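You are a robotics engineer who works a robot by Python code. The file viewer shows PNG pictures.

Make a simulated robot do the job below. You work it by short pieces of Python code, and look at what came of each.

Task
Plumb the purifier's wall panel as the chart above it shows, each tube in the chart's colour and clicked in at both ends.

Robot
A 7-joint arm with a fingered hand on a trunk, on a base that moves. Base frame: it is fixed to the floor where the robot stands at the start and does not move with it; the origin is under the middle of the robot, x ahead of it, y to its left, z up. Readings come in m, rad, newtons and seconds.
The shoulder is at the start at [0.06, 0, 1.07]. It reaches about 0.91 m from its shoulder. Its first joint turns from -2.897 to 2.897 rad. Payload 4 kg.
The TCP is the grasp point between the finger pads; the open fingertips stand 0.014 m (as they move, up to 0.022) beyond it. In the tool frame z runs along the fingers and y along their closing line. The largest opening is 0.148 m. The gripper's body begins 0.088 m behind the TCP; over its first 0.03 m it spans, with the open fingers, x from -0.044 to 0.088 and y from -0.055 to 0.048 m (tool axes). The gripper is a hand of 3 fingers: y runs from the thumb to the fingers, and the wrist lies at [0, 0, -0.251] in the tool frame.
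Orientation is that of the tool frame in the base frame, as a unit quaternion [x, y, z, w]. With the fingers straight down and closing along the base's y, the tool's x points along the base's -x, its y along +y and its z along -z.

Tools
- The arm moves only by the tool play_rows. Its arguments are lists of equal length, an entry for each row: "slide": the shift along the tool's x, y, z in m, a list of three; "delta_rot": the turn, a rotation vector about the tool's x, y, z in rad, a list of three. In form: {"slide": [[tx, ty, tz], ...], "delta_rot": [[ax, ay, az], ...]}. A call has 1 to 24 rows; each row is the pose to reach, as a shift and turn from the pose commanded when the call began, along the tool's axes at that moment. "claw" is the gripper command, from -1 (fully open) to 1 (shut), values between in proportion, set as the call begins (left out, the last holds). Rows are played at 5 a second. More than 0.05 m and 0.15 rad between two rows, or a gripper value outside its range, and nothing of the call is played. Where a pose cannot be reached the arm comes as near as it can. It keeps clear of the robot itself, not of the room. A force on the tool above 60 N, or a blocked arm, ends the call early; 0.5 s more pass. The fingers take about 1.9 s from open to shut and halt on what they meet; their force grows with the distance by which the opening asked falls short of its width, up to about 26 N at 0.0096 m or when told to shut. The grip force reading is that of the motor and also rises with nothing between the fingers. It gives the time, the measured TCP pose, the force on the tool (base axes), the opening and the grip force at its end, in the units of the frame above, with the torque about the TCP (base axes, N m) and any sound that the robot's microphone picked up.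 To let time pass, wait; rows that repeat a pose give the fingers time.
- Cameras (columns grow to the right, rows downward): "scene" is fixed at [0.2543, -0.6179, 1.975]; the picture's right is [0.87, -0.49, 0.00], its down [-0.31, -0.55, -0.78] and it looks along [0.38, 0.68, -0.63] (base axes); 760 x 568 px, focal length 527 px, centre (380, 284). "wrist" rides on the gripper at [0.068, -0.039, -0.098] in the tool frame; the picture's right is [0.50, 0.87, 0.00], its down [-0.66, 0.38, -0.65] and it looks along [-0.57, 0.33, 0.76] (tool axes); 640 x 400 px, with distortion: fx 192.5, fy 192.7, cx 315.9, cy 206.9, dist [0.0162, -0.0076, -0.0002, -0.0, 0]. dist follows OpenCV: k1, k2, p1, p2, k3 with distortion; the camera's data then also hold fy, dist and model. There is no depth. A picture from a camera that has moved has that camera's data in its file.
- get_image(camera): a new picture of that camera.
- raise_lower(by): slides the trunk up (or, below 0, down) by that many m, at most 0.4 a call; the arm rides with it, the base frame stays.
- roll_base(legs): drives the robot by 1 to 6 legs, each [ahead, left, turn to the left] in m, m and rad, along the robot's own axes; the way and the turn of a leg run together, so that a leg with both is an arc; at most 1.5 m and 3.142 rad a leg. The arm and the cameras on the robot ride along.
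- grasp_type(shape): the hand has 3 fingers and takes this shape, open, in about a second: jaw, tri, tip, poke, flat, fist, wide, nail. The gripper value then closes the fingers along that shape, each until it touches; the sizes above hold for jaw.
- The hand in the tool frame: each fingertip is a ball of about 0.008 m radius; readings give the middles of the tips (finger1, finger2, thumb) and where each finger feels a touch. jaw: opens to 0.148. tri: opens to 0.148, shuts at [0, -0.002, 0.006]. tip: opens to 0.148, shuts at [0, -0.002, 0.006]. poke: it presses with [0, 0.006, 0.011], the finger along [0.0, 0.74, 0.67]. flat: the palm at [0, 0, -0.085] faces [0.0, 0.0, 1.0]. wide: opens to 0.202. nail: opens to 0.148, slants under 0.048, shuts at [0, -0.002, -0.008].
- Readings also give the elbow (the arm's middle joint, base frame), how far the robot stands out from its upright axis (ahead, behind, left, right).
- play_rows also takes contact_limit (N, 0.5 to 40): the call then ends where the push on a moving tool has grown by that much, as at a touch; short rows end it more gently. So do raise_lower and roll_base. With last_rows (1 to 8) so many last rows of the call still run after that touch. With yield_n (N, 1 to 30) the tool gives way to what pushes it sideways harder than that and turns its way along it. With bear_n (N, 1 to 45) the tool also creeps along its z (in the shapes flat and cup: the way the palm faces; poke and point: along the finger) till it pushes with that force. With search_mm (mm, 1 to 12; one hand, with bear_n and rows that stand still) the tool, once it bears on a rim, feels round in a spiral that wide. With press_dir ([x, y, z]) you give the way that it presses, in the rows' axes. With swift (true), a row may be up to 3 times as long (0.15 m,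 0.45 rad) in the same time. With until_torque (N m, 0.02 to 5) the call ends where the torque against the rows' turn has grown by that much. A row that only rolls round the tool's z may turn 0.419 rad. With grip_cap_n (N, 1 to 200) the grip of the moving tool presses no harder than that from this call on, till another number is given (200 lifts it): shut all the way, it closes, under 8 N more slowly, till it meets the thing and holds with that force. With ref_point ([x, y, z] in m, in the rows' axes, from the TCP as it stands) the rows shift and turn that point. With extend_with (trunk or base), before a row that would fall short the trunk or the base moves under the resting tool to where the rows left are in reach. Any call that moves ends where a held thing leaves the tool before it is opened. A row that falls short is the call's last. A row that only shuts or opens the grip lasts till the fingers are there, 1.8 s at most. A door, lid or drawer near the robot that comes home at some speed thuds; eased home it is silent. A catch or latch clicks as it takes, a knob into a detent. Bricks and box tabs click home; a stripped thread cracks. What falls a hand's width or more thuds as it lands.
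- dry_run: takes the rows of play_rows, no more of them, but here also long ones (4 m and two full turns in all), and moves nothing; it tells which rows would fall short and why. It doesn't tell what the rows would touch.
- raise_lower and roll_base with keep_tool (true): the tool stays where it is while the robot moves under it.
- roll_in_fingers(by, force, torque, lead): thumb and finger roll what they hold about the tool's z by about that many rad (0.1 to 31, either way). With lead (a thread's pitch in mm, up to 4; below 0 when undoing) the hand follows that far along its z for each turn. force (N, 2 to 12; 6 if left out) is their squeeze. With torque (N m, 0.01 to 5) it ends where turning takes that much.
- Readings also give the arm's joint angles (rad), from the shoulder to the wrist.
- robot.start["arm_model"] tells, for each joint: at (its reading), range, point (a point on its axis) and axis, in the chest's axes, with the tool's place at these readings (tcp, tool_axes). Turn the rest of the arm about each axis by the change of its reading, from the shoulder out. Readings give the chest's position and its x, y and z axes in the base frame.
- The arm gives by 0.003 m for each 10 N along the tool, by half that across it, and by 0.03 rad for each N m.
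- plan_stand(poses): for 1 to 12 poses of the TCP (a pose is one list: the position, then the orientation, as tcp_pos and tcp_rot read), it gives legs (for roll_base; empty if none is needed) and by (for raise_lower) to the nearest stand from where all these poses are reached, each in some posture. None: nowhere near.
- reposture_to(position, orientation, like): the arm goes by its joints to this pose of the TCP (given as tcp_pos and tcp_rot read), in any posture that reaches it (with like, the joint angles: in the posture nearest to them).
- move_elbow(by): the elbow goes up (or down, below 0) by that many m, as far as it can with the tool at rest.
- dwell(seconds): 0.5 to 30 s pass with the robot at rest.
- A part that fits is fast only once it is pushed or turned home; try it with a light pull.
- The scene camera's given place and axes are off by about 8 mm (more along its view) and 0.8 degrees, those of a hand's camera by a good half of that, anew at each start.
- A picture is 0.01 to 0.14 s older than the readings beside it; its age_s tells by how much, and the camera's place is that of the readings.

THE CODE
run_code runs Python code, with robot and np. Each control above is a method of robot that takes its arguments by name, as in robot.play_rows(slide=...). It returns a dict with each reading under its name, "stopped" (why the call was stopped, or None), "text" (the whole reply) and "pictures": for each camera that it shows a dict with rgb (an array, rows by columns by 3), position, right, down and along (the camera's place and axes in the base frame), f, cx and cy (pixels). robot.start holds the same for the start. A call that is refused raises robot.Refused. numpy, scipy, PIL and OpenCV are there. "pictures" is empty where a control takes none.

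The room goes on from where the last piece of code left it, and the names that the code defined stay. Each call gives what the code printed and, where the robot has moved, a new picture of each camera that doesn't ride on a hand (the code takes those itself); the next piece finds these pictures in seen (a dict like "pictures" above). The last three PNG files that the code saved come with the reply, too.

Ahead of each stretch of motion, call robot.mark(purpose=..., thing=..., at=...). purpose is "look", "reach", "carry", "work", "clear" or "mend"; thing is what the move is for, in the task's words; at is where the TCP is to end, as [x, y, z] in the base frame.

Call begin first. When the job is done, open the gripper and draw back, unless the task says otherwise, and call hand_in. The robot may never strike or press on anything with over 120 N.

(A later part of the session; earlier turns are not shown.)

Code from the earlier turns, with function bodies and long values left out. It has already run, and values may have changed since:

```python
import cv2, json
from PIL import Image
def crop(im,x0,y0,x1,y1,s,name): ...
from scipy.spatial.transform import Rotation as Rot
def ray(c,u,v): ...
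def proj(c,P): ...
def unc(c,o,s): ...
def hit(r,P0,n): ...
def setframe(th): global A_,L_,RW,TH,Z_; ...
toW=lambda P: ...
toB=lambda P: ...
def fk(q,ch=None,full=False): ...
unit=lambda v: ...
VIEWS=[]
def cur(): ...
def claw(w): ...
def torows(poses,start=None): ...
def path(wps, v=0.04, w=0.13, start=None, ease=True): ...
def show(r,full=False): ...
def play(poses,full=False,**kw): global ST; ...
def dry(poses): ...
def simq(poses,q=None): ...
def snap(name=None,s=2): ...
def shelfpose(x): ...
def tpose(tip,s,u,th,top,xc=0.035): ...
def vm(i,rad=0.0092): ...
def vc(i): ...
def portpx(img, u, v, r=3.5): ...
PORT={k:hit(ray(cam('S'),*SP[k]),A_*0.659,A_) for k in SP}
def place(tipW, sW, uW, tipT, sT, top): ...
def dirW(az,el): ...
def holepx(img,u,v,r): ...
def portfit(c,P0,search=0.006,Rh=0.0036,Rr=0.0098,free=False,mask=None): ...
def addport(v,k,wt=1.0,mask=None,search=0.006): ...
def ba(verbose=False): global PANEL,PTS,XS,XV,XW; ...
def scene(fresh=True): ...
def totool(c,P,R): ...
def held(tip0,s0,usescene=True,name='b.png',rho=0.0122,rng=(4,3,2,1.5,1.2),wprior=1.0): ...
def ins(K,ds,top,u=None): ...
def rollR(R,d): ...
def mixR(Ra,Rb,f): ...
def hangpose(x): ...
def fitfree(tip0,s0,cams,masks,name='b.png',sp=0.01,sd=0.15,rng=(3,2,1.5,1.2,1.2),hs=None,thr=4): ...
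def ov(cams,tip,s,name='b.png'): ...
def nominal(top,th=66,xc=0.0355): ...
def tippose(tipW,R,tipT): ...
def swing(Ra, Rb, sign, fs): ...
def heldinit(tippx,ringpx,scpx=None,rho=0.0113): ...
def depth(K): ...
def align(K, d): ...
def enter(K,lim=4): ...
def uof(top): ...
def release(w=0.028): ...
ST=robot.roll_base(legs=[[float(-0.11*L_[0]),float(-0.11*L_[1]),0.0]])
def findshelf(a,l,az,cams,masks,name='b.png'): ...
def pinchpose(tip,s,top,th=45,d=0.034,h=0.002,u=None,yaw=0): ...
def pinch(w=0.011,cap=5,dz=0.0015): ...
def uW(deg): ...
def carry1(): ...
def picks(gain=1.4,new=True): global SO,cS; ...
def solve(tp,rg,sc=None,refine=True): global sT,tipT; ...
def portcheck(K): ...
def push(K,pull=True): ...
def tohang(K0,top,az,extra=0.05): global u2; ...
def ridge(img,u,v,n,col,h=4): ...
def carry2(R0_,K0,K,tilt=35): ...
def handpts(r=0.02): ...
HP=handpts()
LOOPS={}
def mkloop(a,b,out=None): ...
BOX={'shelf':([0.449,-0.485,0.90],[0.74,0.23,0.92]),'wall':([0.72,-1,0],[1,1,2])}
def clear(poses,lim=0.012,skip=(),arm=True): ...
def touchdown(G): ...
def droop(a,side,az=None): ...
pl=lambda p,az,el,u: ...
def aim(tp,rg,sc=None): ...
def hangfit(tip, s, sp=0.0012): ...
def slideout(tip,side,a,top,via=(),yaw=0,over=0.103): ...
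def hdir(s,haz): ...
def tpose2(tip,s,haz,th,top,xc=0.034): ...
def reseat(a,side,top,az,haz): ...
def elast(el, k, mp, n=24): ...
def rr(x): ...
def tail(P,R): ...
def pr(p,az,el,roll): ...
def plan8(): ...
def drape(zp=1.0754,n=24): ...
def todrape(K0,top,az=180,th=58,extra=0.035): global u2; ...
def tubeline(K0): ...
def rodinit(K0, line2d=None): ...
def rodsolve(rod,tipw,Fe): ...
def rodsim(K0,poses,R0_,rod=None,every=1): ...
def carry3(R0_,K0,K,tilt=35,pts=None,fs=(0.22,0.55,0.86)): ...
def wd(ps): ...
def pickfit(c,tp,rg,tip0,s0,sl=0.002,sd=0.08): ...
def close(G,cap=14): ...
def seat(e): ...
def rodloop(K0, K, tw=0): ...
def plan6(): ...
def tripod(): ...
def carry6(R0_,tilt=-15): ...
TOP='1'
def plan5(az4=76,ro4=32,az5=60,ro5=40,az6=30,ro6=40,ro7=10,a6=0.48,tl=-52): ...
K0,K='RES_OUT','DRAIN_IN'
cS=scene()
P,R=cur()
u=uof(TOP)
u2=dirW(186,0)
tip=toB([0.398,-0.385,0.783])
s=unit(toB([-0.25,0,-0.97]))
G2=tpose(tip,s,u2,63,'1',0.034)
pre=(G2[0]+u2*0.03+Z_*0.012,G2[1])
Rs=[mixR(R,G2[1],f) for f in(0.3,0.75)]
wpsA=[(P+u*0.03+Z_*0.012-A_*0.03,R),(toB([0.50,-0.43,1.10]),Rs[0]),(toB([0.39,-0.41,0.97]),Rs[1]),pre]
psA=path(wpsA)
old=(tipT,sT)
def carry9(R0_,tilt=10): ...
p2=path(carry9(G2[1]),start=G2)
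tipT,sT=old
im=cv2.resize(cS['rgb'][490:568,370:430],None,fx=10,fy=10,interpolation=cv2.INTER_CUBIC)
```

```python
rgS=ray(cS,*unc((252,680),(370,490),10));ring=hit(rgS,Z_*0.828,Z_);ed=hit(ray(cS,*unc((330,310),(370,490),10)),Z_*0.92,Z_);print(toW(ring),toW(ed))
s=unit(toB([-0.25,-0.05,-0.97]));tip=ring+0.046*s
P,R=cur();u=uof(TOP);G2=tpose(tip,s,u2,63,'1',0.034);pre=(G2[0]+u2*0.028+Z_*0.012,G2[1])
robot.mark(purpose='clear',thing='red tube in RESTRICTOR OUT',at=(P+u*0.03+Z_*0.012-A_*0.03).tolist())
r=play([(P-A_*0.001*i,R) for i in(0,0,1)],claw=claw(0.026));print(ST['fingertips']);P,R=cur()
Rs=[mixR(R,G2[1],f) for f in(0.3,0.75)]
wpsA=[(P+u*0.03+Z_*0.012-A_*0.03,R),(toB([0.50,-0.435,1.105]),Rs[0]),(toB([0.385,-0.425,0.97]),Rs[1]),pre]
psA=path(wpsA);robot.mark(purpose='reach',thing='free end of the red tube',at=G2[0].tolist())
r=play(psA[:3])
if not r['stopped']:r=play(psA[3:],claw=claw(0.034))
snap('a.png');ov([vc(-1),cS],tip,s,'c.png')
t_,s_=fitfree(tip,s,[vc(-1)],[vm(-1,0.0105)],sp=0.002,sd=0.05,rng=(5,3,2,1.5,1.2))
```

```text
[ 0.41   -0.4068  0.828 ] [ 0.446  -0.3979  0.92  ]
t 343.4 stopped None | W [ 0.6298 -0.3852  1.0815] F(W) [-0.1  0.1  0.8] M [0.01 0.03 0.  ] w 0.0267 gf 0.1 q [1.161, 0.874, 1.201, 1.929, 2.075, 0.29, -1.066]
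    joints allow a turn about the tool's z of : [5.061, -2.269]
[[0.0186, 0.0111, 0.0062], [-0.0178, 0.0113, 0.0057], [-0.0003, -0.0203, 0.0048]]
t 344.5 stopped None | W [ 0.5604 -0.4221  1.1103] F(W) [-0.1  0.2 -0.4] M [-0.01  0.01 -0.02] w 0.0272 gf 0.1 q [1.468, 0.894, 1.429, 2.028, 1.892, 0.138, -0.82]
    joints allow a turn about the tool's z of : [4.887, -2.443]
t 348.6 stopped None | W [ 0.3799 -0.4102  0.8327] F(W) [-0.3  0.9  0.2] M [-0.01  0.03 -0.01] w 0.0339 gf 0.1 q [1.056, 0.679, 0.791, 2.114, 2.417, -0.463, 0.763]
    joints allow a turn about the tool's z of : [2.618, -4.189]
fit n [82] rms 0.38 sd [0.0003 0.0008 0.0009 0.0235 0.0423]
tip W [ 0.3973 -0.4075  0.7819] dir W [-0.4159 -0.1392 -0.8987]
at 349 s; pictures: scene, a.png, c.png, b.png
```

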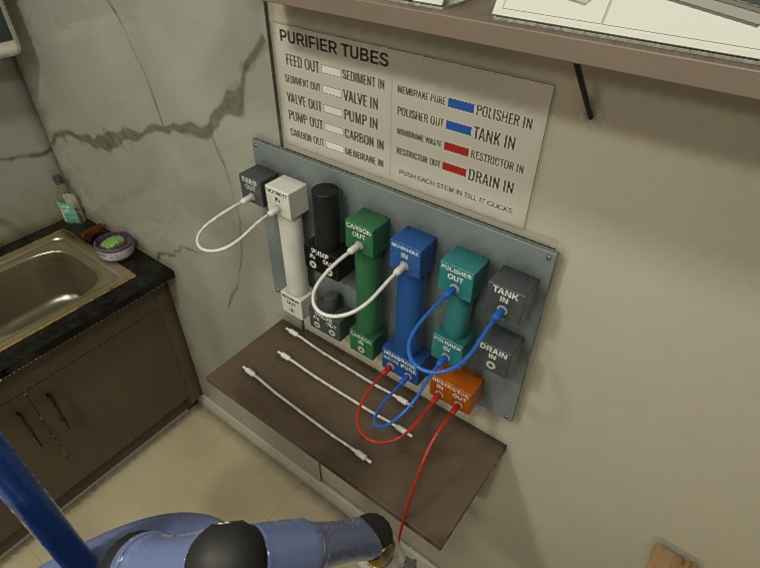

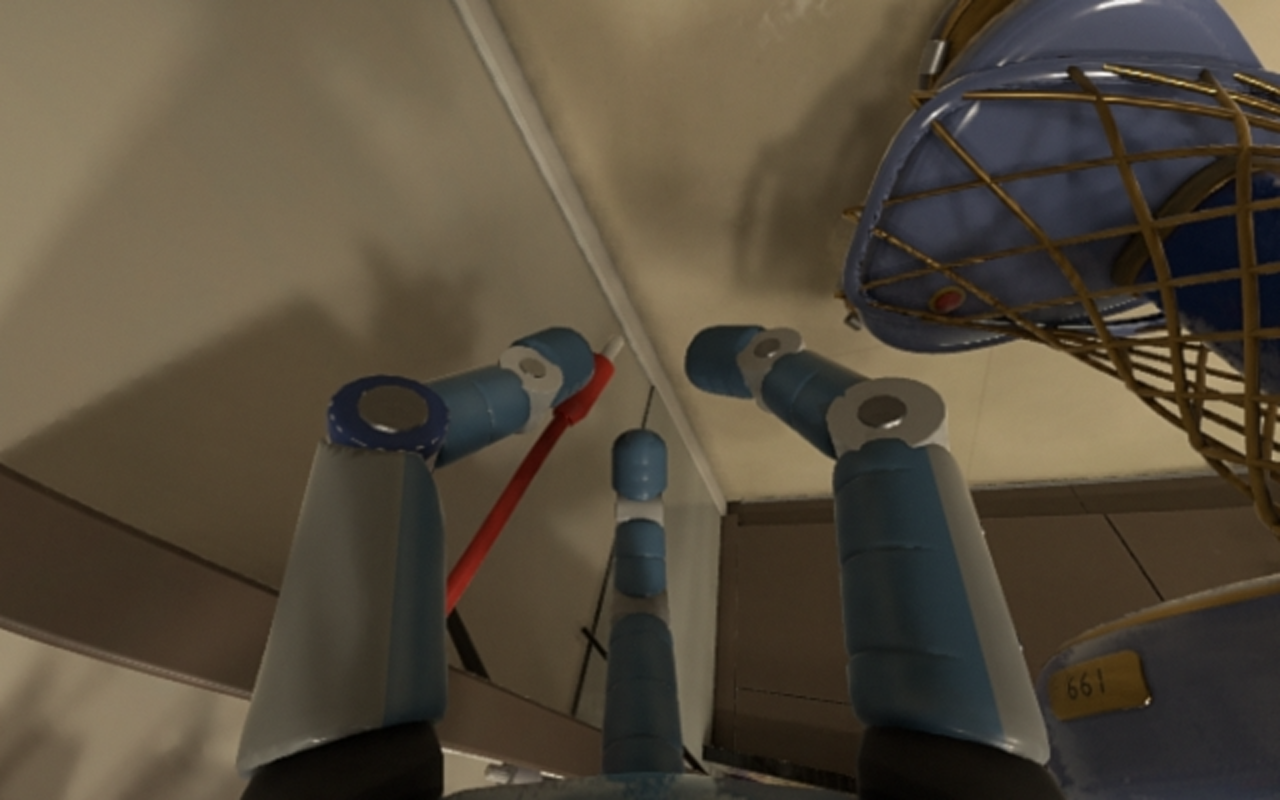

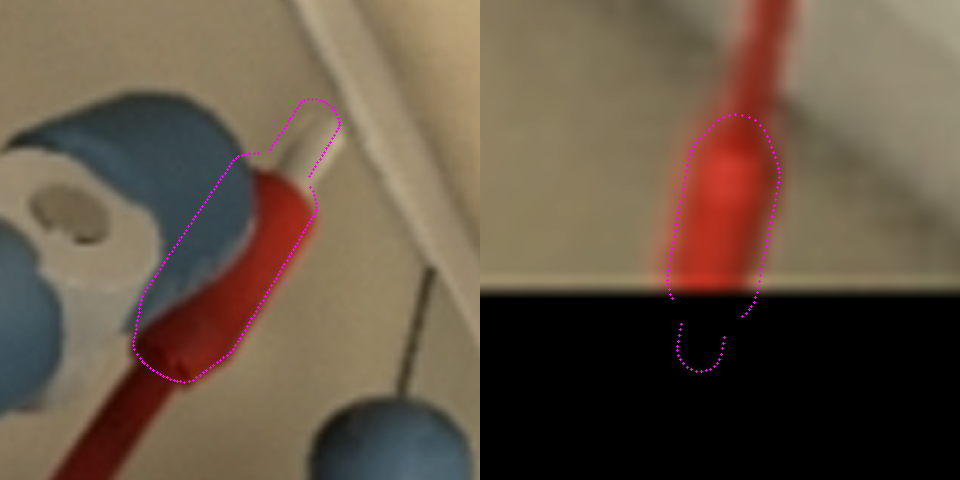

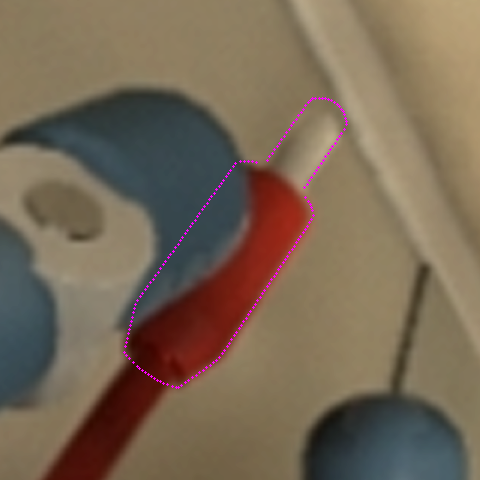

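```python
TOP='1';s=unit(toB([-0.27,-0.02,-0.96]));tip=toB([0.4105,-0.4055,0.828])+0.046*s
G=tpose(tip,s,u2,63,'1',0.034);G=(G[0]+A_*0.001,G[1]);ps=path([G],v=0.012,w=0.07);clear(ps,lim=0.015)
r=play(ps);snap('a.png')
t_,s_=fitfree(tip,s,[vc(-1)],[vm(-1)],sp=0.001,sd=0.03,rng=(3,2,1.5,1.2))
c_=toW(tpose(t_,s_,u2,63,'1',0.034)[0]-cur()[0]);print('corr',c_)
if np.abs(c_).max()<0.0045:
    P,R=cur();ok=close((P+toB(c_)*0.5+A_*0.0005,R),cap=13);q_=tripod();print(ok)
    if ok and q_>0.72:
        tipT,sT=nominal('1',73,0.0345);w2=carry9(cur()[1]);p2=path(w2);wd(p2);clear(p2);rr_=dry(p2)
        if 'every row' in rr_['text']:
            robot.mark(purpose='carry',thing='red tube to DRAIN IN',at=w2[-1][0].tolist())
            r=play(p2);tripod();snap('a.png');picks(new=False)
    else: crop(VIEWS[-1]['rgb'],0,0,640,400,2,'a.png')
```

```text
all clear
t 349.8 stopped None | W [ 0.4061 -0.4058  0.8234] F(W) [ 0.6 -0.5 -0.3] M [ 0.04 -0.01 -0.03] w 0.0339 gf 0.2 q [0.963, 0.74, 0.77, 2.028, 2.417, -0.511, 0.799]
    joints allow a turn about the tool's z of : [2.443, -4.189]
fit n [124] rms 0.27 sd [0.0001 0.0003 0.0004 0.0042 0.0105]
tip W [ 0.399  -0.4052  0.7832] dir W [-0.265  -0.0192 -0.9641]
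corr [ 0.0007  0.0011 -0.0015]
t 352.1 stopped None | W [ 0.4071 -0.4037  0.8221] F(W) [ 0.7  0.2 -0.6] M [-0.01  0.01 -0.01] w 0.0111 gf 13.3 q [0.958, 0.742, 0.766, 2.028, 2.416, -0.508, 0.805]
    mean force : [0.08, 0.13, -0.25]
    touch : [[0.0072, 0.0027, 0.0081], [-0.0072, 0.002, 0.0052], [-0.0003, -0.0081, 0.0038]]
    joints allow a turn about the tool's z of : [2.443, -4.189]
tips [[0.01, 0.0059, 0.0064], [-0.0098, 0.0071, 0.0052], [0.0003, -0.0129, 0.0052]]
sides [0.0199 0.0224 0.0212]
base 0.0224 height 0.0172 ratio 0.77
True
turn [  71.   62. -156.]
wrist-shoulder min 0.369 max 0.489
  all clear
26 rows; dry: every row is in reach
fingertips at the last pose, as now bent (base frame): [[0.735, -0.163, 1.247], [0.735, -0.176, 1.232], [0.726, -0.157, 1.227]]
t 355.2 stopped None | W [ 0.4351 -0.5298  1.0745] F(W) [ 0.1 -0.  -0.5] M [ 0.   -0.02 -0.02] w 0.011 gf 12.5 q [1.351, 0.216, 1.037, 2.079, 1.991, -0.182, -0.175]
    touch : [[0.0061, 0.0022, 0.007], [-0.0063, 0.0015, 0.0046], [0.0008, -0.008, 0.0046]]
    joints allow a turn about the tool's z of : [3.84, -2.967]
t 358.2 stopped None | W [ 0.6021 -0.4363  1.237 ] F(W) [-0.3 -0.7  0.4] M [-0.05 -0.03  0.02] w 0.0114 gf 13.0 q [1.182, 0.363, 1.037, 1.712, 1.253, 0.4, -0.841]
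    touch : [[0.0062, 0.0021, 0.0071], [-0.0063, 0.0016, 0.0059], [0.0002, -0.0088, 0.004]]
    joints allow a turn about the tool's z of : [3.84, -4.189]
base 0.0204 height 0.0177 ratio 0.87
at 359 s; pictures: scene, b.png, a.png, p.png
```

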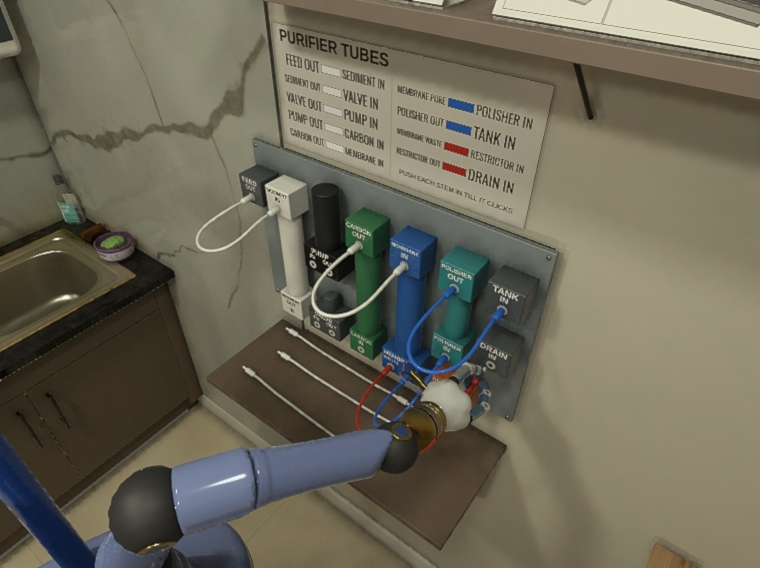

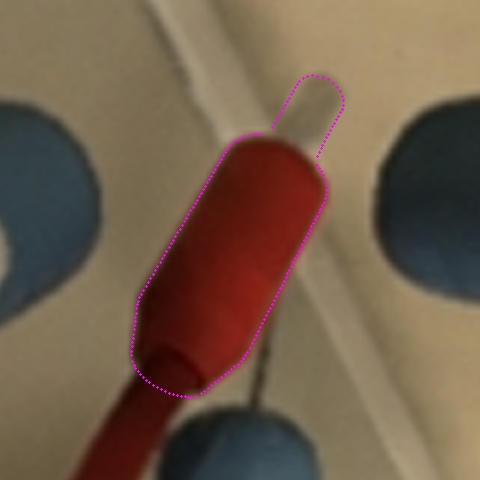

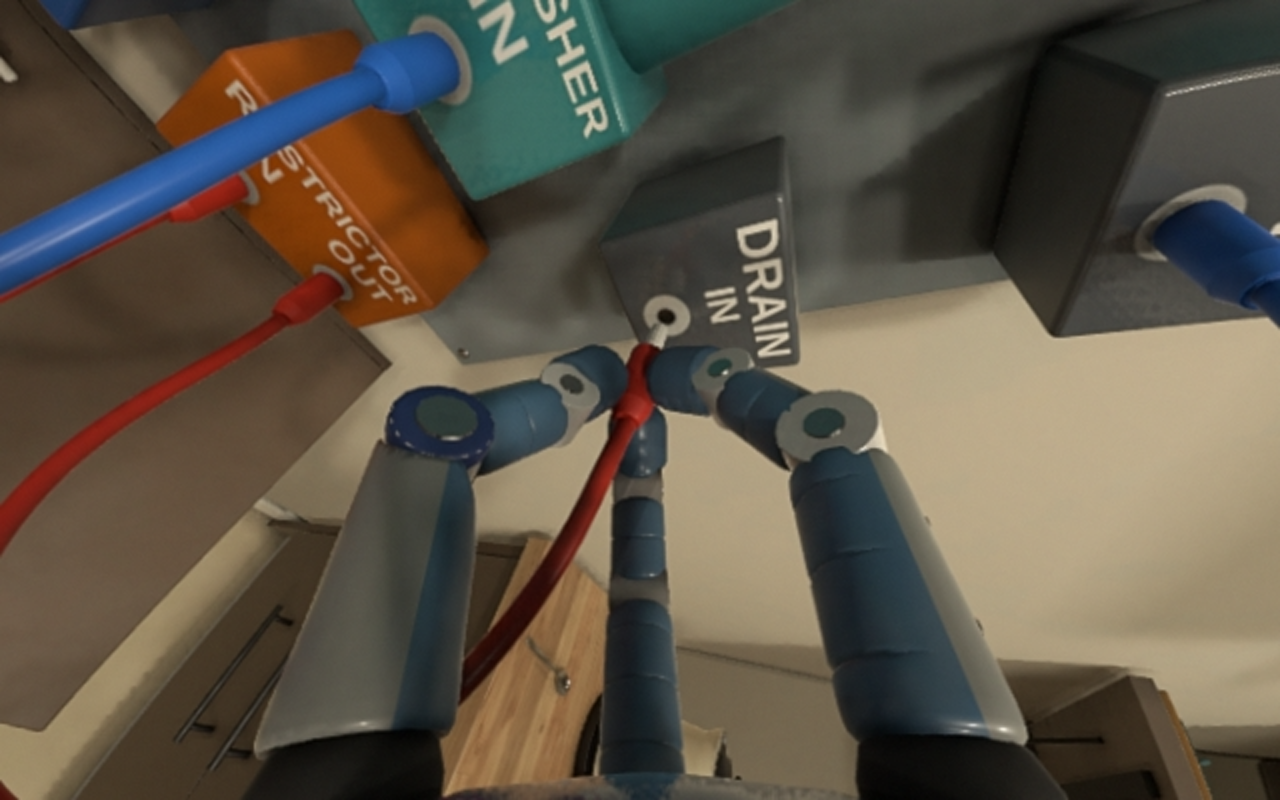

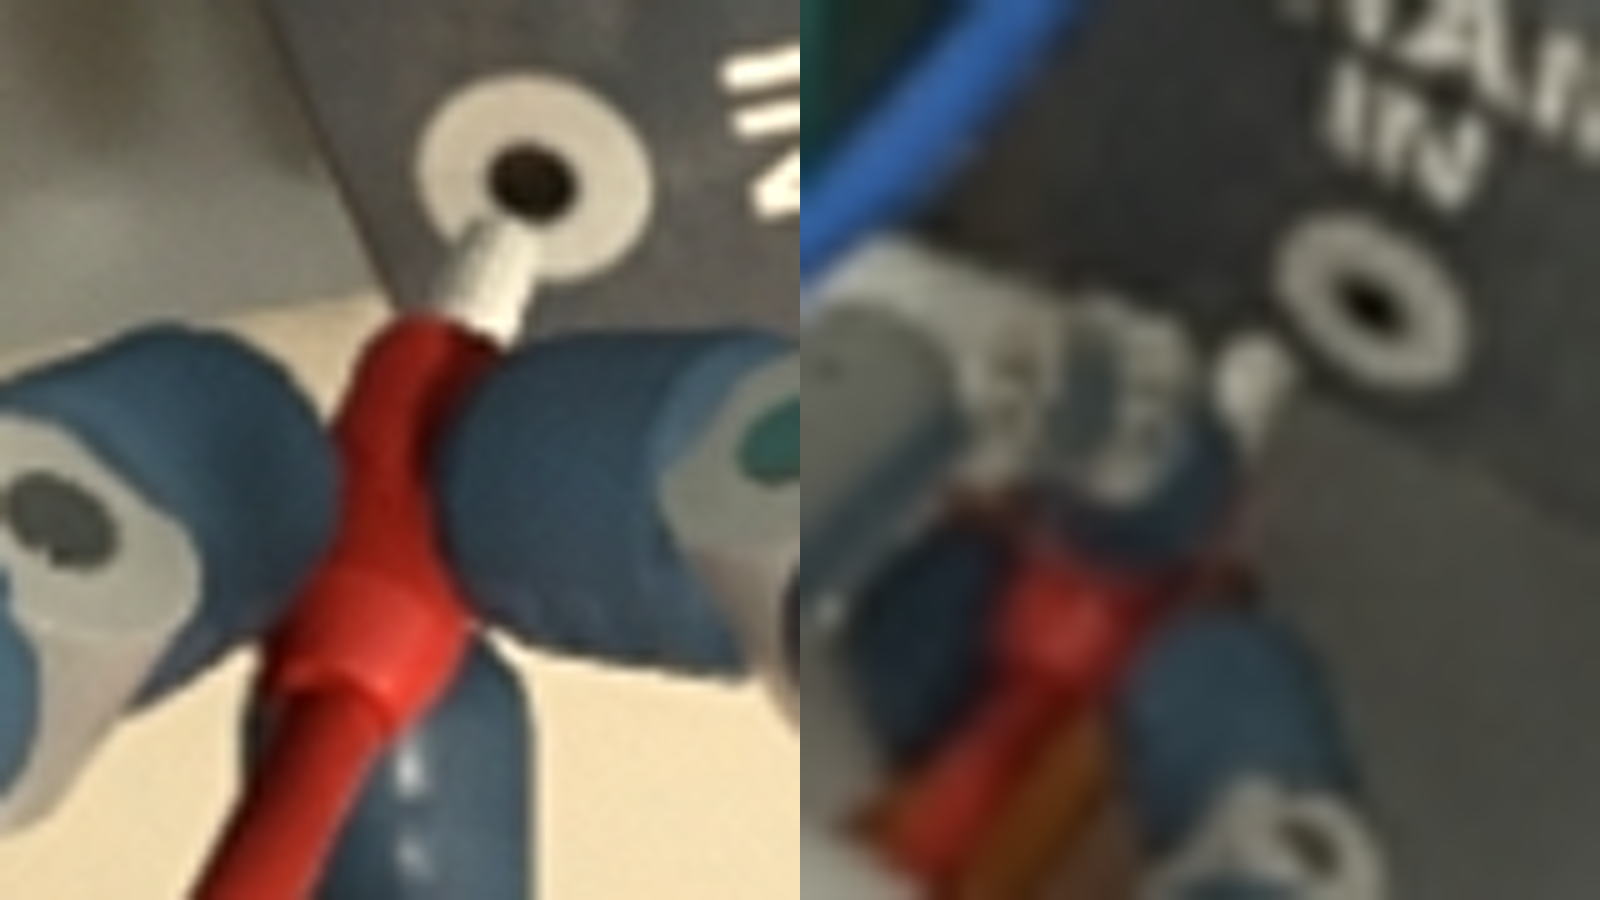

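```python
solve((500,246),(332,712),(1262,358));e=portcheck(K);print(tipT,sT)
print(toW(hit(ray(vc(-1),*unc((533,182),(280,140),10)),PORT[K],A_)-PORT[K]))
```

```text
[-0.2 -0.3  0.4  0.1  0.4 -0.4 -0.3 -0.5 -0.8  2. ]
init [0.0104 0.004  0.0386] [0.2983 0.1446 0.9434]
fit n [63] rms 0.31 sd [0.0002 0.0001 0.0003 0.0081 0.0034]
tipT [0.0108 0.0035 0.0375] sT [0.3162 0.1397 0.9384] theta 69.8 d [0.0113 0.0114 0.0115] ax [-0.0291 -0.0356 -0.0359]
  tip W [ 0.6412 -0.4341  1.2364] dir W [0.9976 0.0451 0.052 ]
off [-0.0146  0.0041  0.0008] dir [0.9982 0.0373 0.0463]
port seen off map [-0.     -0.0005 -0.0013] 0.22
[0.0106 0.0037 0.0381] [0.3073 0.1422 0.9409]
[-0.     -0.0006  0.0009]
at 359 s; pictures: c.png, b.png
```

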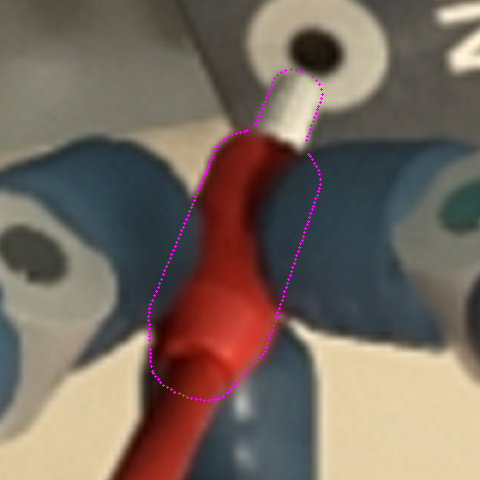

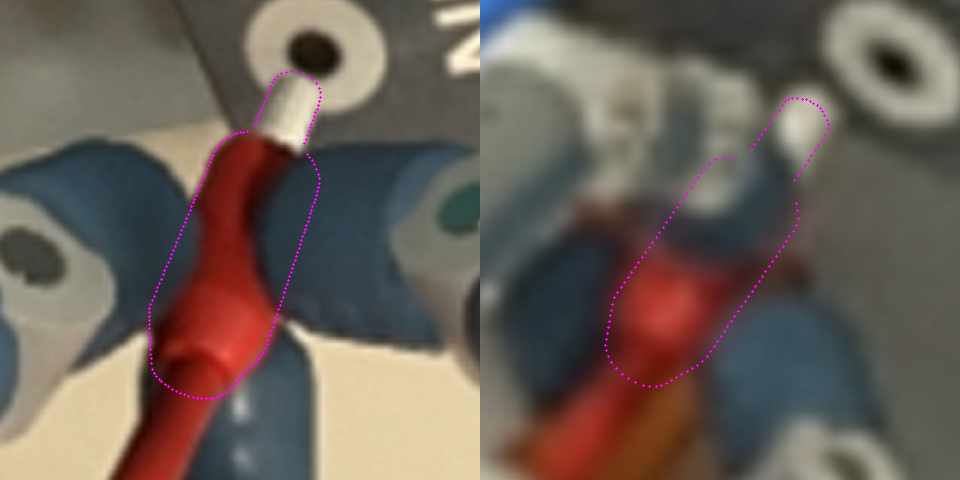

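```python
sn=seat(np.array([0,-0.0006,0.0009]));tripod()
```

```text
t 360.1 stopped None | W [ 0.6218 -0.4417  1.2395] F(W) [-2.   0.2 -0.4] M [-0.01  0.04  0.02] w 0.012 gf 12.8 q [1.011, 0.354, 0.892, 1.628, 1.061, 0.368, -0.6]
    touch : [[0.0058, 0.0011, 0.0068], [-0.0059, 0.001, 0.0053], [-0.0001, -0.0086, 0.0042]]
    joints allow a turn about the tool's z of : [3.665, -4.189]
depth [ 0.005  -0.0024  0.0008]
t 361.4 stopped None | W [ 0.6346 -0.44    1.2395] F(W) [-13.4  -0.4  -0.9] M [-0.    0.02 -0.03] w 0.0127 gf 13.3 q [0.934, 0.38, 0.846, 1.587, 1.005, 0.347, -0.545]
    touch : [[0.0058, 0.0009, 0.0062], [-0.0067, 0.0004, 0.0039], [0.0004, -0.0087, 0.0037]]
    joints allow a turn about the tool's z of : [3.665, -4.189]
    heard : snap
depth [ 0.0179 -0.0008  0.0007]
SNAP
t 362.3 stopped None | W [ 0.6323 -0.4387  1.237 ] F(W) [10.1 -2.3  1.5] M [-0.   -0.11 -0.06] w 0.0116 gf 13.0 q [0.977, 0.372, 0.881, 1.611, 1.045, 0.349, -0.586]
    touch : [[0.0078, 0.0023, 0.0065], [-0.0055, 0.0011, 0.0044], [0.0004, -0.0088, 0.0036]]
    joints allow a turn about the tool's z of : [3.665, -4.189]
pull depth [ 0.0156  0.0007 -0.0016]
base 0.0202 height 0.0189 ratio 0.94
at 362 s; pictures: scene, a.png
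```

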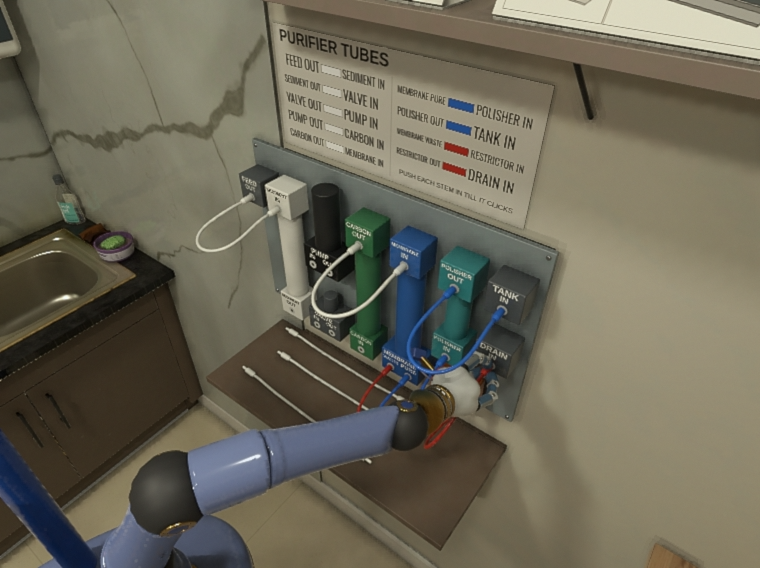

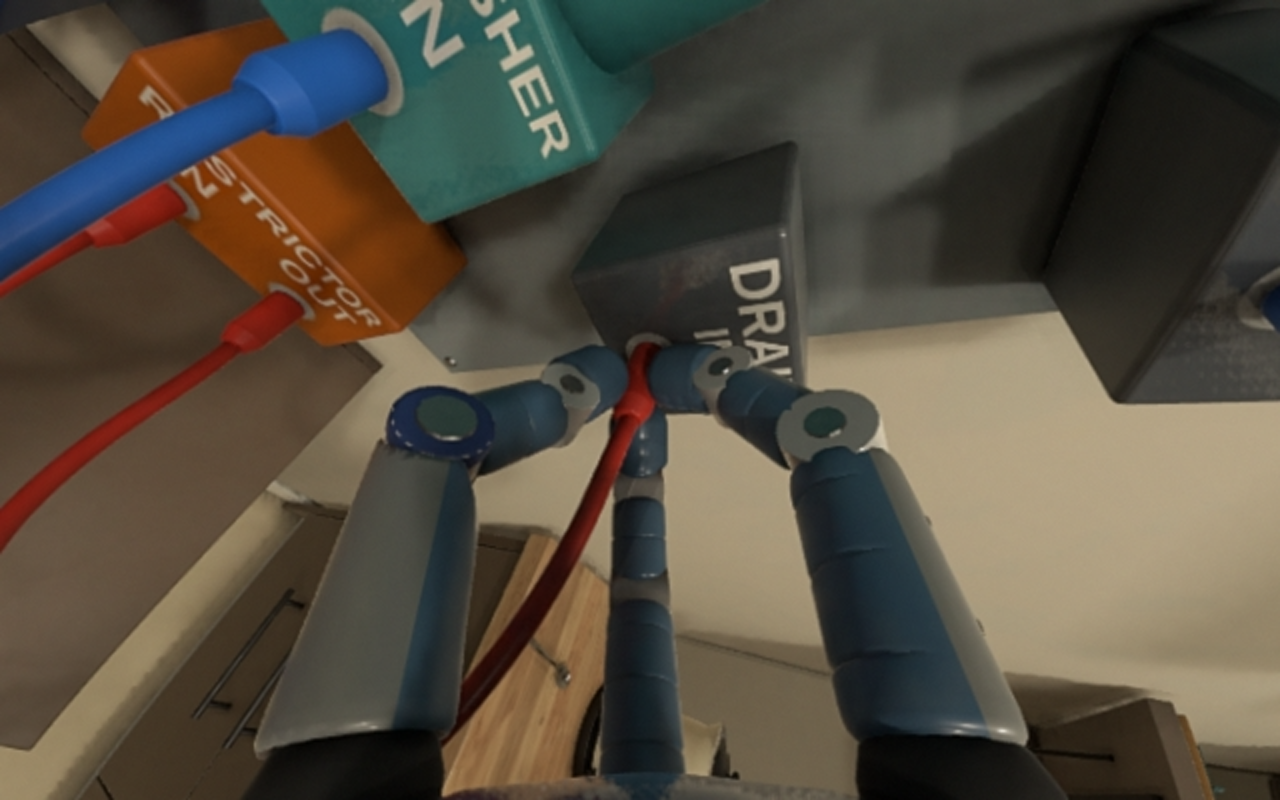

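```python
LOOPS['RES_OUT']=rodloop('RES_OUT','DRAIN_IN',138)
P,R=cur();u=uof(TOP)
wpsA=[(P+u*0.025-A_*0.03,R),(toB([0.535,-0.415,1.262]),R)]
psA=path(wpsA,v=0.035);d_=toB([-0.058,0.125,0]);clear(psA+[(psA[-1][0]+d_*f,R) for f in(0.33,0.66,1)],lim=0.025,arm=False)
robot.mark(purpose='clear',thing='red tube in DRAIN IN',at=wpsA[-1][0].tolist())
r=play([(P-A_*0.001*i,R) for i in(0,0,1)],claw=claw(0.027));print(ST['fingertips'])
r=play(path(wpsA,v=0.035));snap('a.png')
```

```text
near DRAIN_IN [(0, 'f', 0.012)]
  near loop POL_OUT [(0, 'p', 0.018), (1, 'p', 0.005), (2, 'p', 0.009), (3, 'p', 0.015), (4, 'f', 0.012), (5, 'f', 0.018)]
  near loop RES_OUT [(0, 'f', 0.005), (1, 'f', 0.013), (2, 'f', 0.014), (3, 'f', 0.022)]
t 365.3 stopped None | W [ 0.6278 -0.4375  1.2385] F(W) [0.1 0.3 0.5] M [ 0.    0.01 -0.05] w 0.0278 gf 0.1 q [0.993, 0.363, 0.892, 1.625, 1.058, 0.353, -0.599]
    joints allow a turn about the tool's z of : [3.665, -4.189]
[[0.0185, 0.0107, 0.0062], [-0.0188, 0.0112, 0.0057], [0.0001, -0.0212, 0.0065]]
t 366.7 stopped None | W [ 0.5346 -0.4161  1.2627] F(W) [ 0.1  1.  -0.2] M [-0.02  0.03  0.01] w 0.0278 gf 0.0 q [1.325, 0.003, 0.908, 1.866, 1.401, 0.689, -0.778]
    joints allow a turn about the tool's z of : [3.665, -2.094]
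at 367 s; pictures: scene, a.png
```

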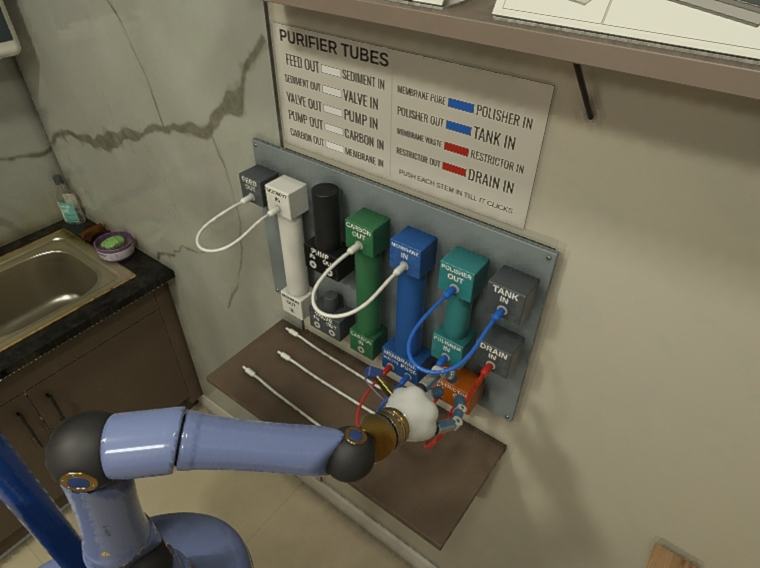

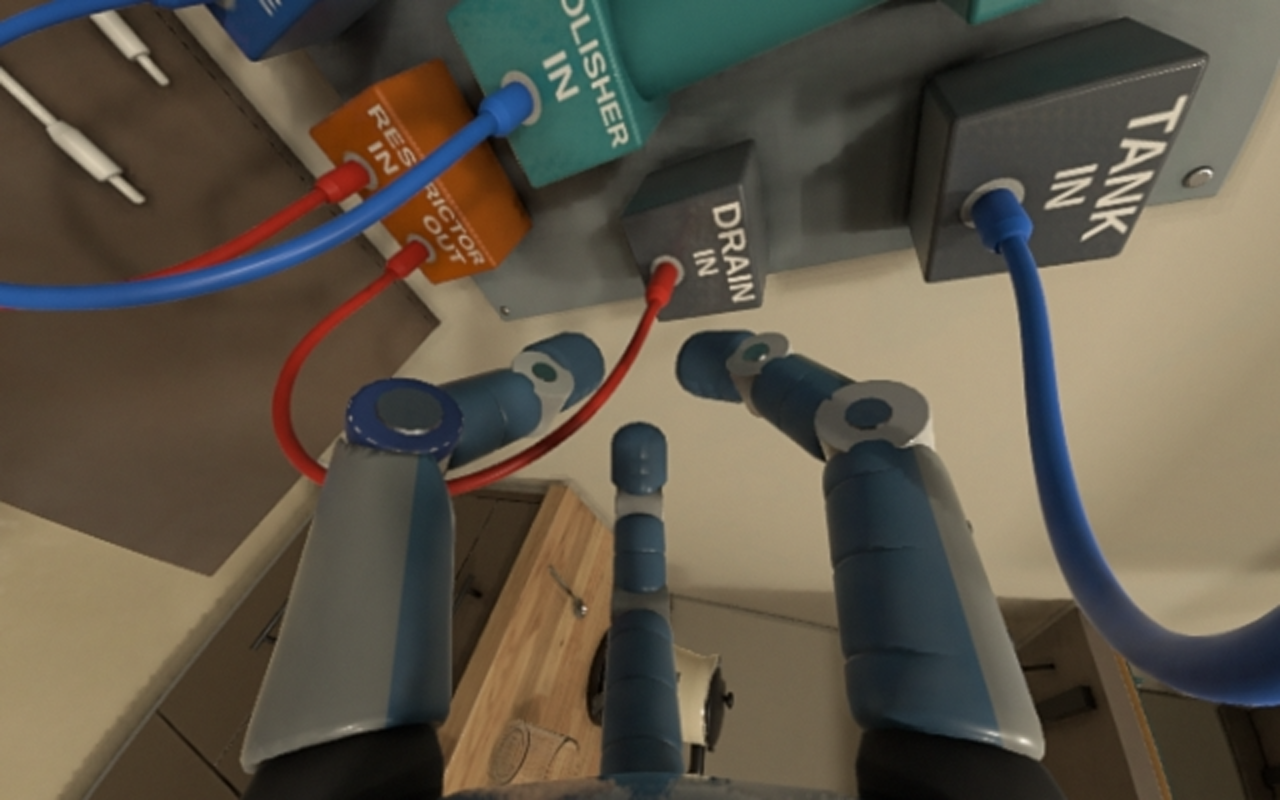

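```python
pts=np.array([[x,y,0.02] for x in(-0.5,-0.4,-0.3) for y in(-0.35,-0.15,0.05,0.25,0.4)]);best=[]
for i in range(len(VIEWS)):
    c=vc(i);z=(pts-c['position'])@c['along'];uv=proj(c,pts);ang=z/np.linalg.norm(pts-c['position'],axis=1)
    ins=(ang>0.35)&(uv[:,0]>0)&(uv[:,0]<640)&(uv[:,1]>0)&(uv[:,1]<400);best.append(ins.sum())
print(best);ims=[]
for i in np.argsort(best)[::-1][:8:2]:
    c=vc(i);im=np.clip(c['rgb']*1.3,0,255).astype(np.uint8).copy()
    for q in proj(c,pts):cv2.circle(im,(int(q[0]),int(q[1])),3,(255,0,255),-1)
    ims.append(im)
Image.fromarray(np.vstack([np.hstack(ims[:2]),np.hstack(ims[2:])])).save('a.png')
```

```text
[np.int64(0), np.int64(0), np.int64(0), np.int64(0), np.int64(0), np.int64(0), np.int64(0), np.int64(0), np.int64(0), np.int64(0), np.int64(0), np.int64(0), np.int64(0), np.int64(0), np.int64(0), np.int64(0), np.int64(0), np.int64(0), np.int64(0), np.int64(0), np.int64(0), np.int64(0), np.int64(0), np.int64(0), np.int64(0), np.int64(0), np.int64(0), np.int64(0), np.int64(0), np.int64(0), np.int64(0), np.int64(0), np.int64(0), np.int64(0), np.int64(0), np.int64(0), np.int64(0), np.int64(0), np.int64(0), np.int64(0), np.int64(11), np.int64(10), np.int64(10), np.int64(0), np.int64(0), np.int64(0), np.int64(0), np.int64(0), np.int64(0), np.int64(0), np.int64(0), np.int64(0), np.int64(7), np.int64(7), np.int64(7), np.int64(0), np.int64(0), np.int64(0), np.int64(0), np.int64(0), np.int64(0), np.int64(0), np.int64(0), np.int64(0), np.int64(0), np.int64(0), np.int64(0), np.int64(0), np.int64(0), np.int64(0), np.int64(0), np.int64(0), np.int64(10), np.int64(6), np.int64(6), np.int64(6), np.int64(6), np.int64(0), np.int64(0), np.int64(0), np.int64(0), np.int64(0), np.int64(0), np.int64(0), np.int64(0), np.int64(0), np.int64(0), np.int64(0),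 np.int64(0), np.int64(0), np.int64(0), np.int64(0), np.int64(0), np.int64(0), np.int64(0), np.int64(0), np.int64(0), np.int64(0), np.int64(0), np.int64(0), np.int64(0), np.int64(0), np.int64(0), np.int64(10), np.int64(10), np.int64(10), np.int64(0), np.int64(0), np.int64(0)]
at 367 s; pictures: a.png
```

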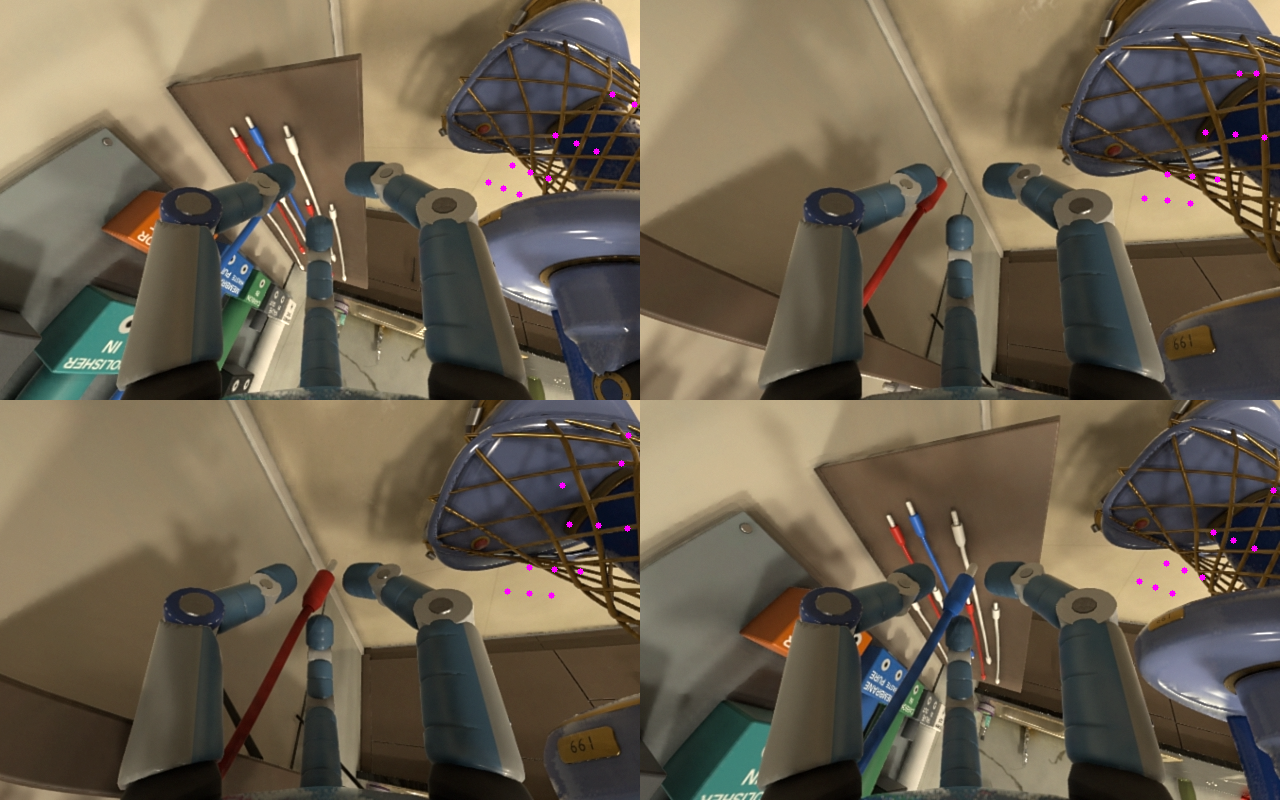

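```python
d_=toB([-0.058,0.125,0]);robot.mark(purpose='reach',thing='white tube',at=(cur()[0]+d_).tolist())
r=robot.roll_base(legs=[[float(d_[0]),float(d_[1]),0.0]]);ST=r;show(r);print(r['robot x, y, heading'],r['chest position'],r['chest axes'],toW(fk(np.array(ST['joint angles']),ST['chest position'],True)[2][1]))
```

```text
t 368.4 stopped None | W [ 0.4767 -0.291   1.262 ] F(W) [-0.9  0.5  0.5] M [-0.01  0.04 -0.02] w 0.0278 gf 0.0 q [1.323, 0.007, 0.908, 1.864, 1.396, 0.688, -0.775]
[-0.0619, -0.0073, -0.001] [-0.0608, -0.0073, 1.0688] [[1.0, 0.0, 0.0002], [0.0, 1.0, -0.0003], [-0.0002, 0.0003, 1.0]] [-0.0036 -0.0064  1.069 ]
at 368 s; pictures: scene
```

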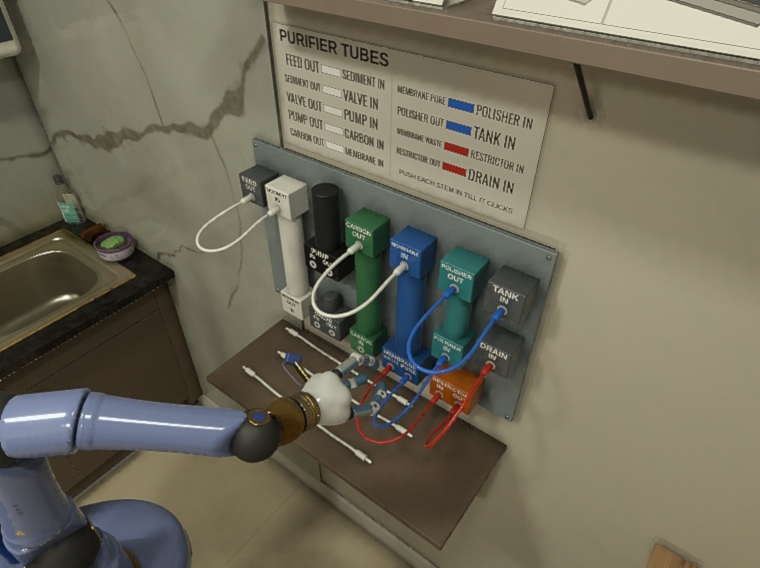

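```python
cS=scene();TOP='1';tipT,sT=nominal('1',72,0.0345)
tip3,s3=shelfpose([0.5275,0.173,np.radians(87)])
P,R=cur();G=pinchpose(tip3,s3,'1',d=0.031);pre=(G[0]+Z_*0.015,G[1]);print('turn',np.degrees(Rot.from_matrix(R.T@G[1]).as_rotvec()).round(0))
wpsA=[(toB([0.47,-0.10,1.16]),mixR(R,G[1],0.4)),(toB([0.51,0.09,1.01]),mixR(R,G[1],0.85)),pre]
psA=path(wpsA);wd(psA);clear(psA,lim=0.025)
td,sd_=droop(0.53,1,89);Gd=tpose2(td,sd_,89,59,'1')
def planL(a,K,tl):
    pw=toW(PORT[K])
    return [pr([a,0.37,1.01],88,-22,8),pr([a-0.005,0.465,1.14],85,-3,20),pr([a-0.03,0.495,1.23],78,6,30),pr([0.44,0.42,1.21],62,0,30),pr([0.46,(0.42+pw[1])/2+0.03,1.17],28,-3,22),pr([0.55,pw[1]+0.035,1.10],4,0,tl),place(PORT[K]-A_*0.014,A_,uW(tl),tipT,sT,TOP)]
psB=path(planL(0.53,'CARB_IN',20),start=Gd);wd(psB);clear(psB,lim=0.02,arm=False)
for P_,R_ in psB[4::2]:print(toW(P_+R_@tipT).round(3),tail(P_,R_).round(3))
pall=psA+path([G,Gd],start=psA[-1])+psB;Q=simq(pall)
for q in Q[::5]:print(q.round(2),toW(fk(q[:7],ST['chest position'],True)[2][3]).round(2))
print(robot.dry_run(**torows(psA[3::4]+[G,Gd]+psB[::-1][::2][::-1]))['text'])
L4=rodloop('CARB_IN','PUMP_OUT',-130);L3=rodloop('VALVE_OUT','PUMP_IN',-150);print(L4[:19:2].round(3).tolist());print(L3[:19:2].round(3).tolist())
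```

```text
turn [ 75.  29. -40.]
wrist-shoulder min 0.406 max 0.525
  near shelf [(14, 'f', 0.015)]
wrist-shoulder min 0.264 max 0.555
  all clear
[0.529 0.401 1.055] [0.521 0.206 0.741]
[0.526 0.454 1.12 ] [0.513 0.269 0.787]
[0.516 0.486 1.197] [0.492 0.312 0.847]
[0.474 0.478 1.226] [0.423 0.314 0.872]
[0.441 0.415 1.209] [0.354 0.259 0.865]
[0.448 0.335 1.194] [0.326 0.199 0.857]
[0.455 0.252 1.182] [0.308 0.142 0.845]
[0.461 0.169 1.168] [0.298 0.087 0.829]
[0.474 0.088 1.152] [0.302 0.03  0.811]
[0.495 0.011 1.133] [ 0.319 -0.027  0.79 ]
[ 0.528 -0.061  1.112] [ 0.35  -0.081  0.767]
[ 0.586 -0.108  1.088] [ 0.408 -0.115  0.744]
[ 0.642 -0.123  1.075] [ 0.463 -0.123  0.731]
[ 1.31 -0.01  0.9   1.89  1.4   0.73 -0.8   0.  ] [ 0.02 -0.03  1.41]
[ 1.14  0.01  0.94  2.04  1.23  0.93 -0.97  0.  ] [ 0.03 -0.03  1.41]
[ 0.61  0.48  0.93  1.9   0.67  0.73 -0.8   0.  ] [ 0.11 -0.14  1.36]
[ 0.13  0.86  0.73  1.55  0.33  0.87 -0.7   0.  ] [ 0.24 -0.12  1.27]
[-0.39  0.88  0.53  1.36  0.18  0.79 -0.32  0.  ] [0.28 0.01 1.26]
[-0.17  0.81  0.9   1.42  0.44  0.69 -0.59  0.  ] [ 0.25 -0.04  1.29]
[-0.06  0.81  1.38  1.6   0.62  0.09 -0.92  0.  ] [ 0.24 -0.06  1.3 ]
[ 0.76  0.42  2.01  2.21  1.01 -0.36 -0.75  0.  ] [ 0.08 -0.11  1.38]
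[ 1.13  0.74  2.21  2.5   1.06 -0.75 -0.73  0.  ] [ 0.03 -0.22  1.33]
[ 1.23  0.94  1.83  2.47  0.69 -0.78 -0.7   0.  ] [ 0.02 -0.27  1.28]
every row is in reach
fingertips at the last pose, as now bent (base frame): [[0.611, 0.134, 1.095], [0.613, 0.103, 1.073], [0.599, 0.136, 1.06]]
[[0.651, -0.123, 1.075], [0.605, -0.122, 1.076], [0.563, -0.115, 1.085], [0.529, -0.1, 1.108], [0.512, -0.08, 1.142], [0.514, -0.062, 1.181], [0.533, -0.049, 1.218], [0.565, -0.041, 1.246], [0.605, -0.038, 1.263], [0.651, -0.037, 1.266]]
[[0.651, -0.032, 1.075], [0.605, -0.032, 1.076], [0.562, -0.029, 1.084], [0.526, -0.02, 1.106], [0.507, -0.009, 1.143], [0.509, 0.002, 1.185], [0.53, 0.008, 1.222], [0.564, 0.011, 1.249], [0.605, 0.011, 1.264], [0.651, 0.011, 1.266]]
at 368 s; pictures: scene
```

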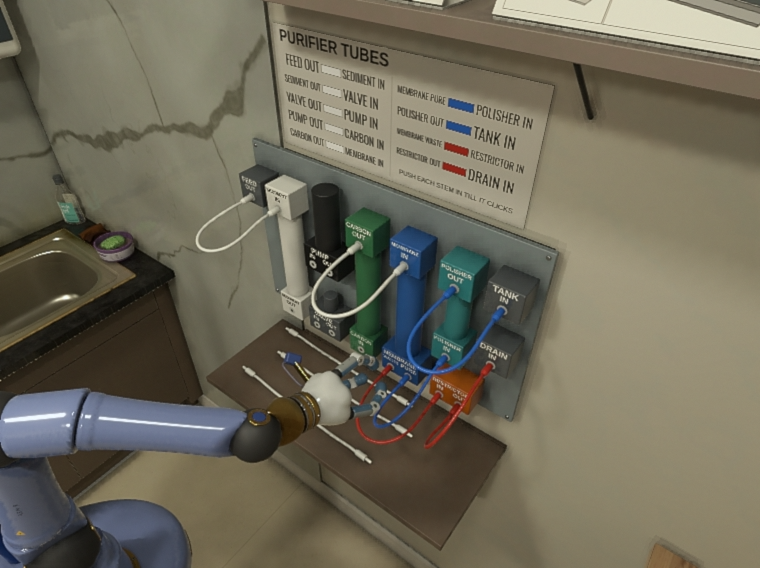

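```python
def stagedline(a,az=92):
    t=np.linspace(0,1,14);tip,s=droop(a,1,az);tw=toW(tip);k=np.tan(np.radians(az-90))
    X=np.c_[a+k*(tw[1]-(0.23+0.0965*t)),0.23+0.0965*t,0.9235-0.0365*t**1.5];Y=np.c_[a+k*(tw[1]-np.linspace(0.05,0.23,14)),np.linspace(0.05,0.23,14),np.full(14,0.9235)]
    return np.vstack([Y,X])
for sp in(0.055,0.06,0.065,0.07):
    LOOPS['n']=stagedline(0.48+sp);td,sd_=droop(0.48,1,92);print(sp,end='');clear([tpose2(td,sd_,90,59,'1')],lim=0.03,arm=False,skip=('shelf',));LOOPS.pop('n')
for a in(0.605,0.615,0.625):
    for haz in(90,82):
        td,sd_=droop(a,1,95);print(a,haz,end='');clear([tpose2(td,sd_,haz,59,'1')],lim=0.03,arm=False,skip=('shelf',))
print(BOX);print(HP.round(3))
```

```text
0.055  near loop n [(0, 'f', -0.002)]
0.06  near loop n [(0, 'f', 0.002)]
0.065  near loop n [(0, 'f', 0.007)]
0.07  near loop n [(0, 'f', 0.011)]
0.605 90  near SED_IN [(0, 'p', 0.008)]
0.605 82  near SED_IN [(0, 'p', 0.026)]
0.615 90  near SED_IN [(0, 'p', -0.001)]
0.615 82  near SED_IN [(0, 'p', 0.016)]
0.625 90  near SED_IN [(0, 'p', -0.009)]
0.625 82  near SED_IN [(0, 'p', 0.007)]
{'shelf': ([0.449, -0.485, 0.9], [0.74, 0.23, 0.92]), 'wall': ([0.72, -1, 0], [1, 1, 2]), 'FEED_OUT': ([0.656, np.float64(0.15202931876940604), 1.357], [0.73, np.float64(0.22202931876940604), 1.42]), 'SED_IN': ([0.656, np.float64(0.06673217816885986), 1.057], [0.73, np.float64(0.13673217816885985), 1.42]), 'CARB_OUT': ([0.656, np.float64(-0.15878479080290592), 1.057], [0.73, np.float64(-0.08878479080290591), 1.42]), 'MEM_IN': ([0.656, np.float64(-0.2820156562500011), 1.057], [0.73, np.float64(-0.18601565625000105), 1.42]), 'POL_OUT': ([0.656, np.float64(-0.3783686930482666), 1.177], [0.73, np.float64(-0.30836869304826653), 1.42]), 'TANK_IN': ([0.656, np.float64(-0.47481144740130554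), 1.357], [0.73, np.float64(-0.4048114474013055), 1.42]), 'DRAIN_IN': ([0.656, np.float64(-0.47351792787941427), 1.217], [0.73, np.float64(-0.4035179278794143), 1.28]), 'VALVE': ([0.656, -0.056, 1.057], [0.73, 0.04, 1.15]), 'PUMP': ([0.656, -0.062, 1.247], [0.73, 0.035, 1.42]), 'RES': ([0.656, -0.412, 1.057], [0.73, -0.315, 1.115])}
[[ 0.017  0.01   0.006  0.008  0.   ]
 [ 0.022  0.013  0.001  0.008  0.   ]
 [ 0.028  0.016 -0.004  0.009  0.   ]
 [ 0.033  0.019 -0.009  0.009  0.   ]
 [ 0.038  0.022 -0.02   0.01   0.   ]
 [ 0.043  0.025 -0.031  0.01   0.   ]
 [ 0.048  0.027 -0.042  0.011  0.   ]
 [ 0.043  0.025 -0.059  0.012  0.   ]
 [ 0.039  0.023 -0.077  0.012  0.   ]
 [-0.017  0.01   0.006  0.008  0.   ]
 [-0.022  0.013  0.001  0.008  0.   ]
 [-0.028  0.016 -0.004  0.009  0.   ]
 [-0.033  0.019 -0.009  0.009  0.   ]
 [-0.038  0.022 -0.02   0.01   0.   ]
 [-0.043  0.025 -0.031  0.01   0.   ]
 [-0.048  0.027 -0.042  0.011  0.   ]
 [-0.043  0.025 -0.059  0.012  0.   ]
 [-0.039  0.023 -0.077  0.012  0.   ]
 [ 0.    -0.02   0.006  0.008  0.   ]
 [ 0.    -0.026  0.001  0.008  0.   ]
 [ 0.    -0.032 -0.004  0.009  0.   ]
 [ 0.    -0.038 -0.009  0.009  0.   ]
 [ 0.    -0.044 -0.02   0.01   0.   ]
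 [ 0.    -0.049 -0.031  0.01   0.   ]
 [ 0.    -0.055 -0.042  0.011  0.   ]
 [ 0.    -0.05  -0.059  0.012  0.   ]
 [ 0.    -0.045 -0.077  0.012  0.   ]
 [ 0.     0.    -0.115  0.047  1.   ]
 [ 0.     0.    -0.14   0.044  1.   ]
 [ 0.     0.    -0.18   0.036  1.   ]
 [ 0.     0.    -0.215  0.036  1.   ]
 [ 0.     0.    -0.251  0.046  1.   ]
 [ 0.073 -0.042 -0.104  0.02   2.   ]
 [ 0.06  -0.035 -0.135  0.008  2.   ]
 [ 0.045 -0.026 -0.16   0.008  2.   ]]
at 368 s; pictures: none, as the robot has not moved
```

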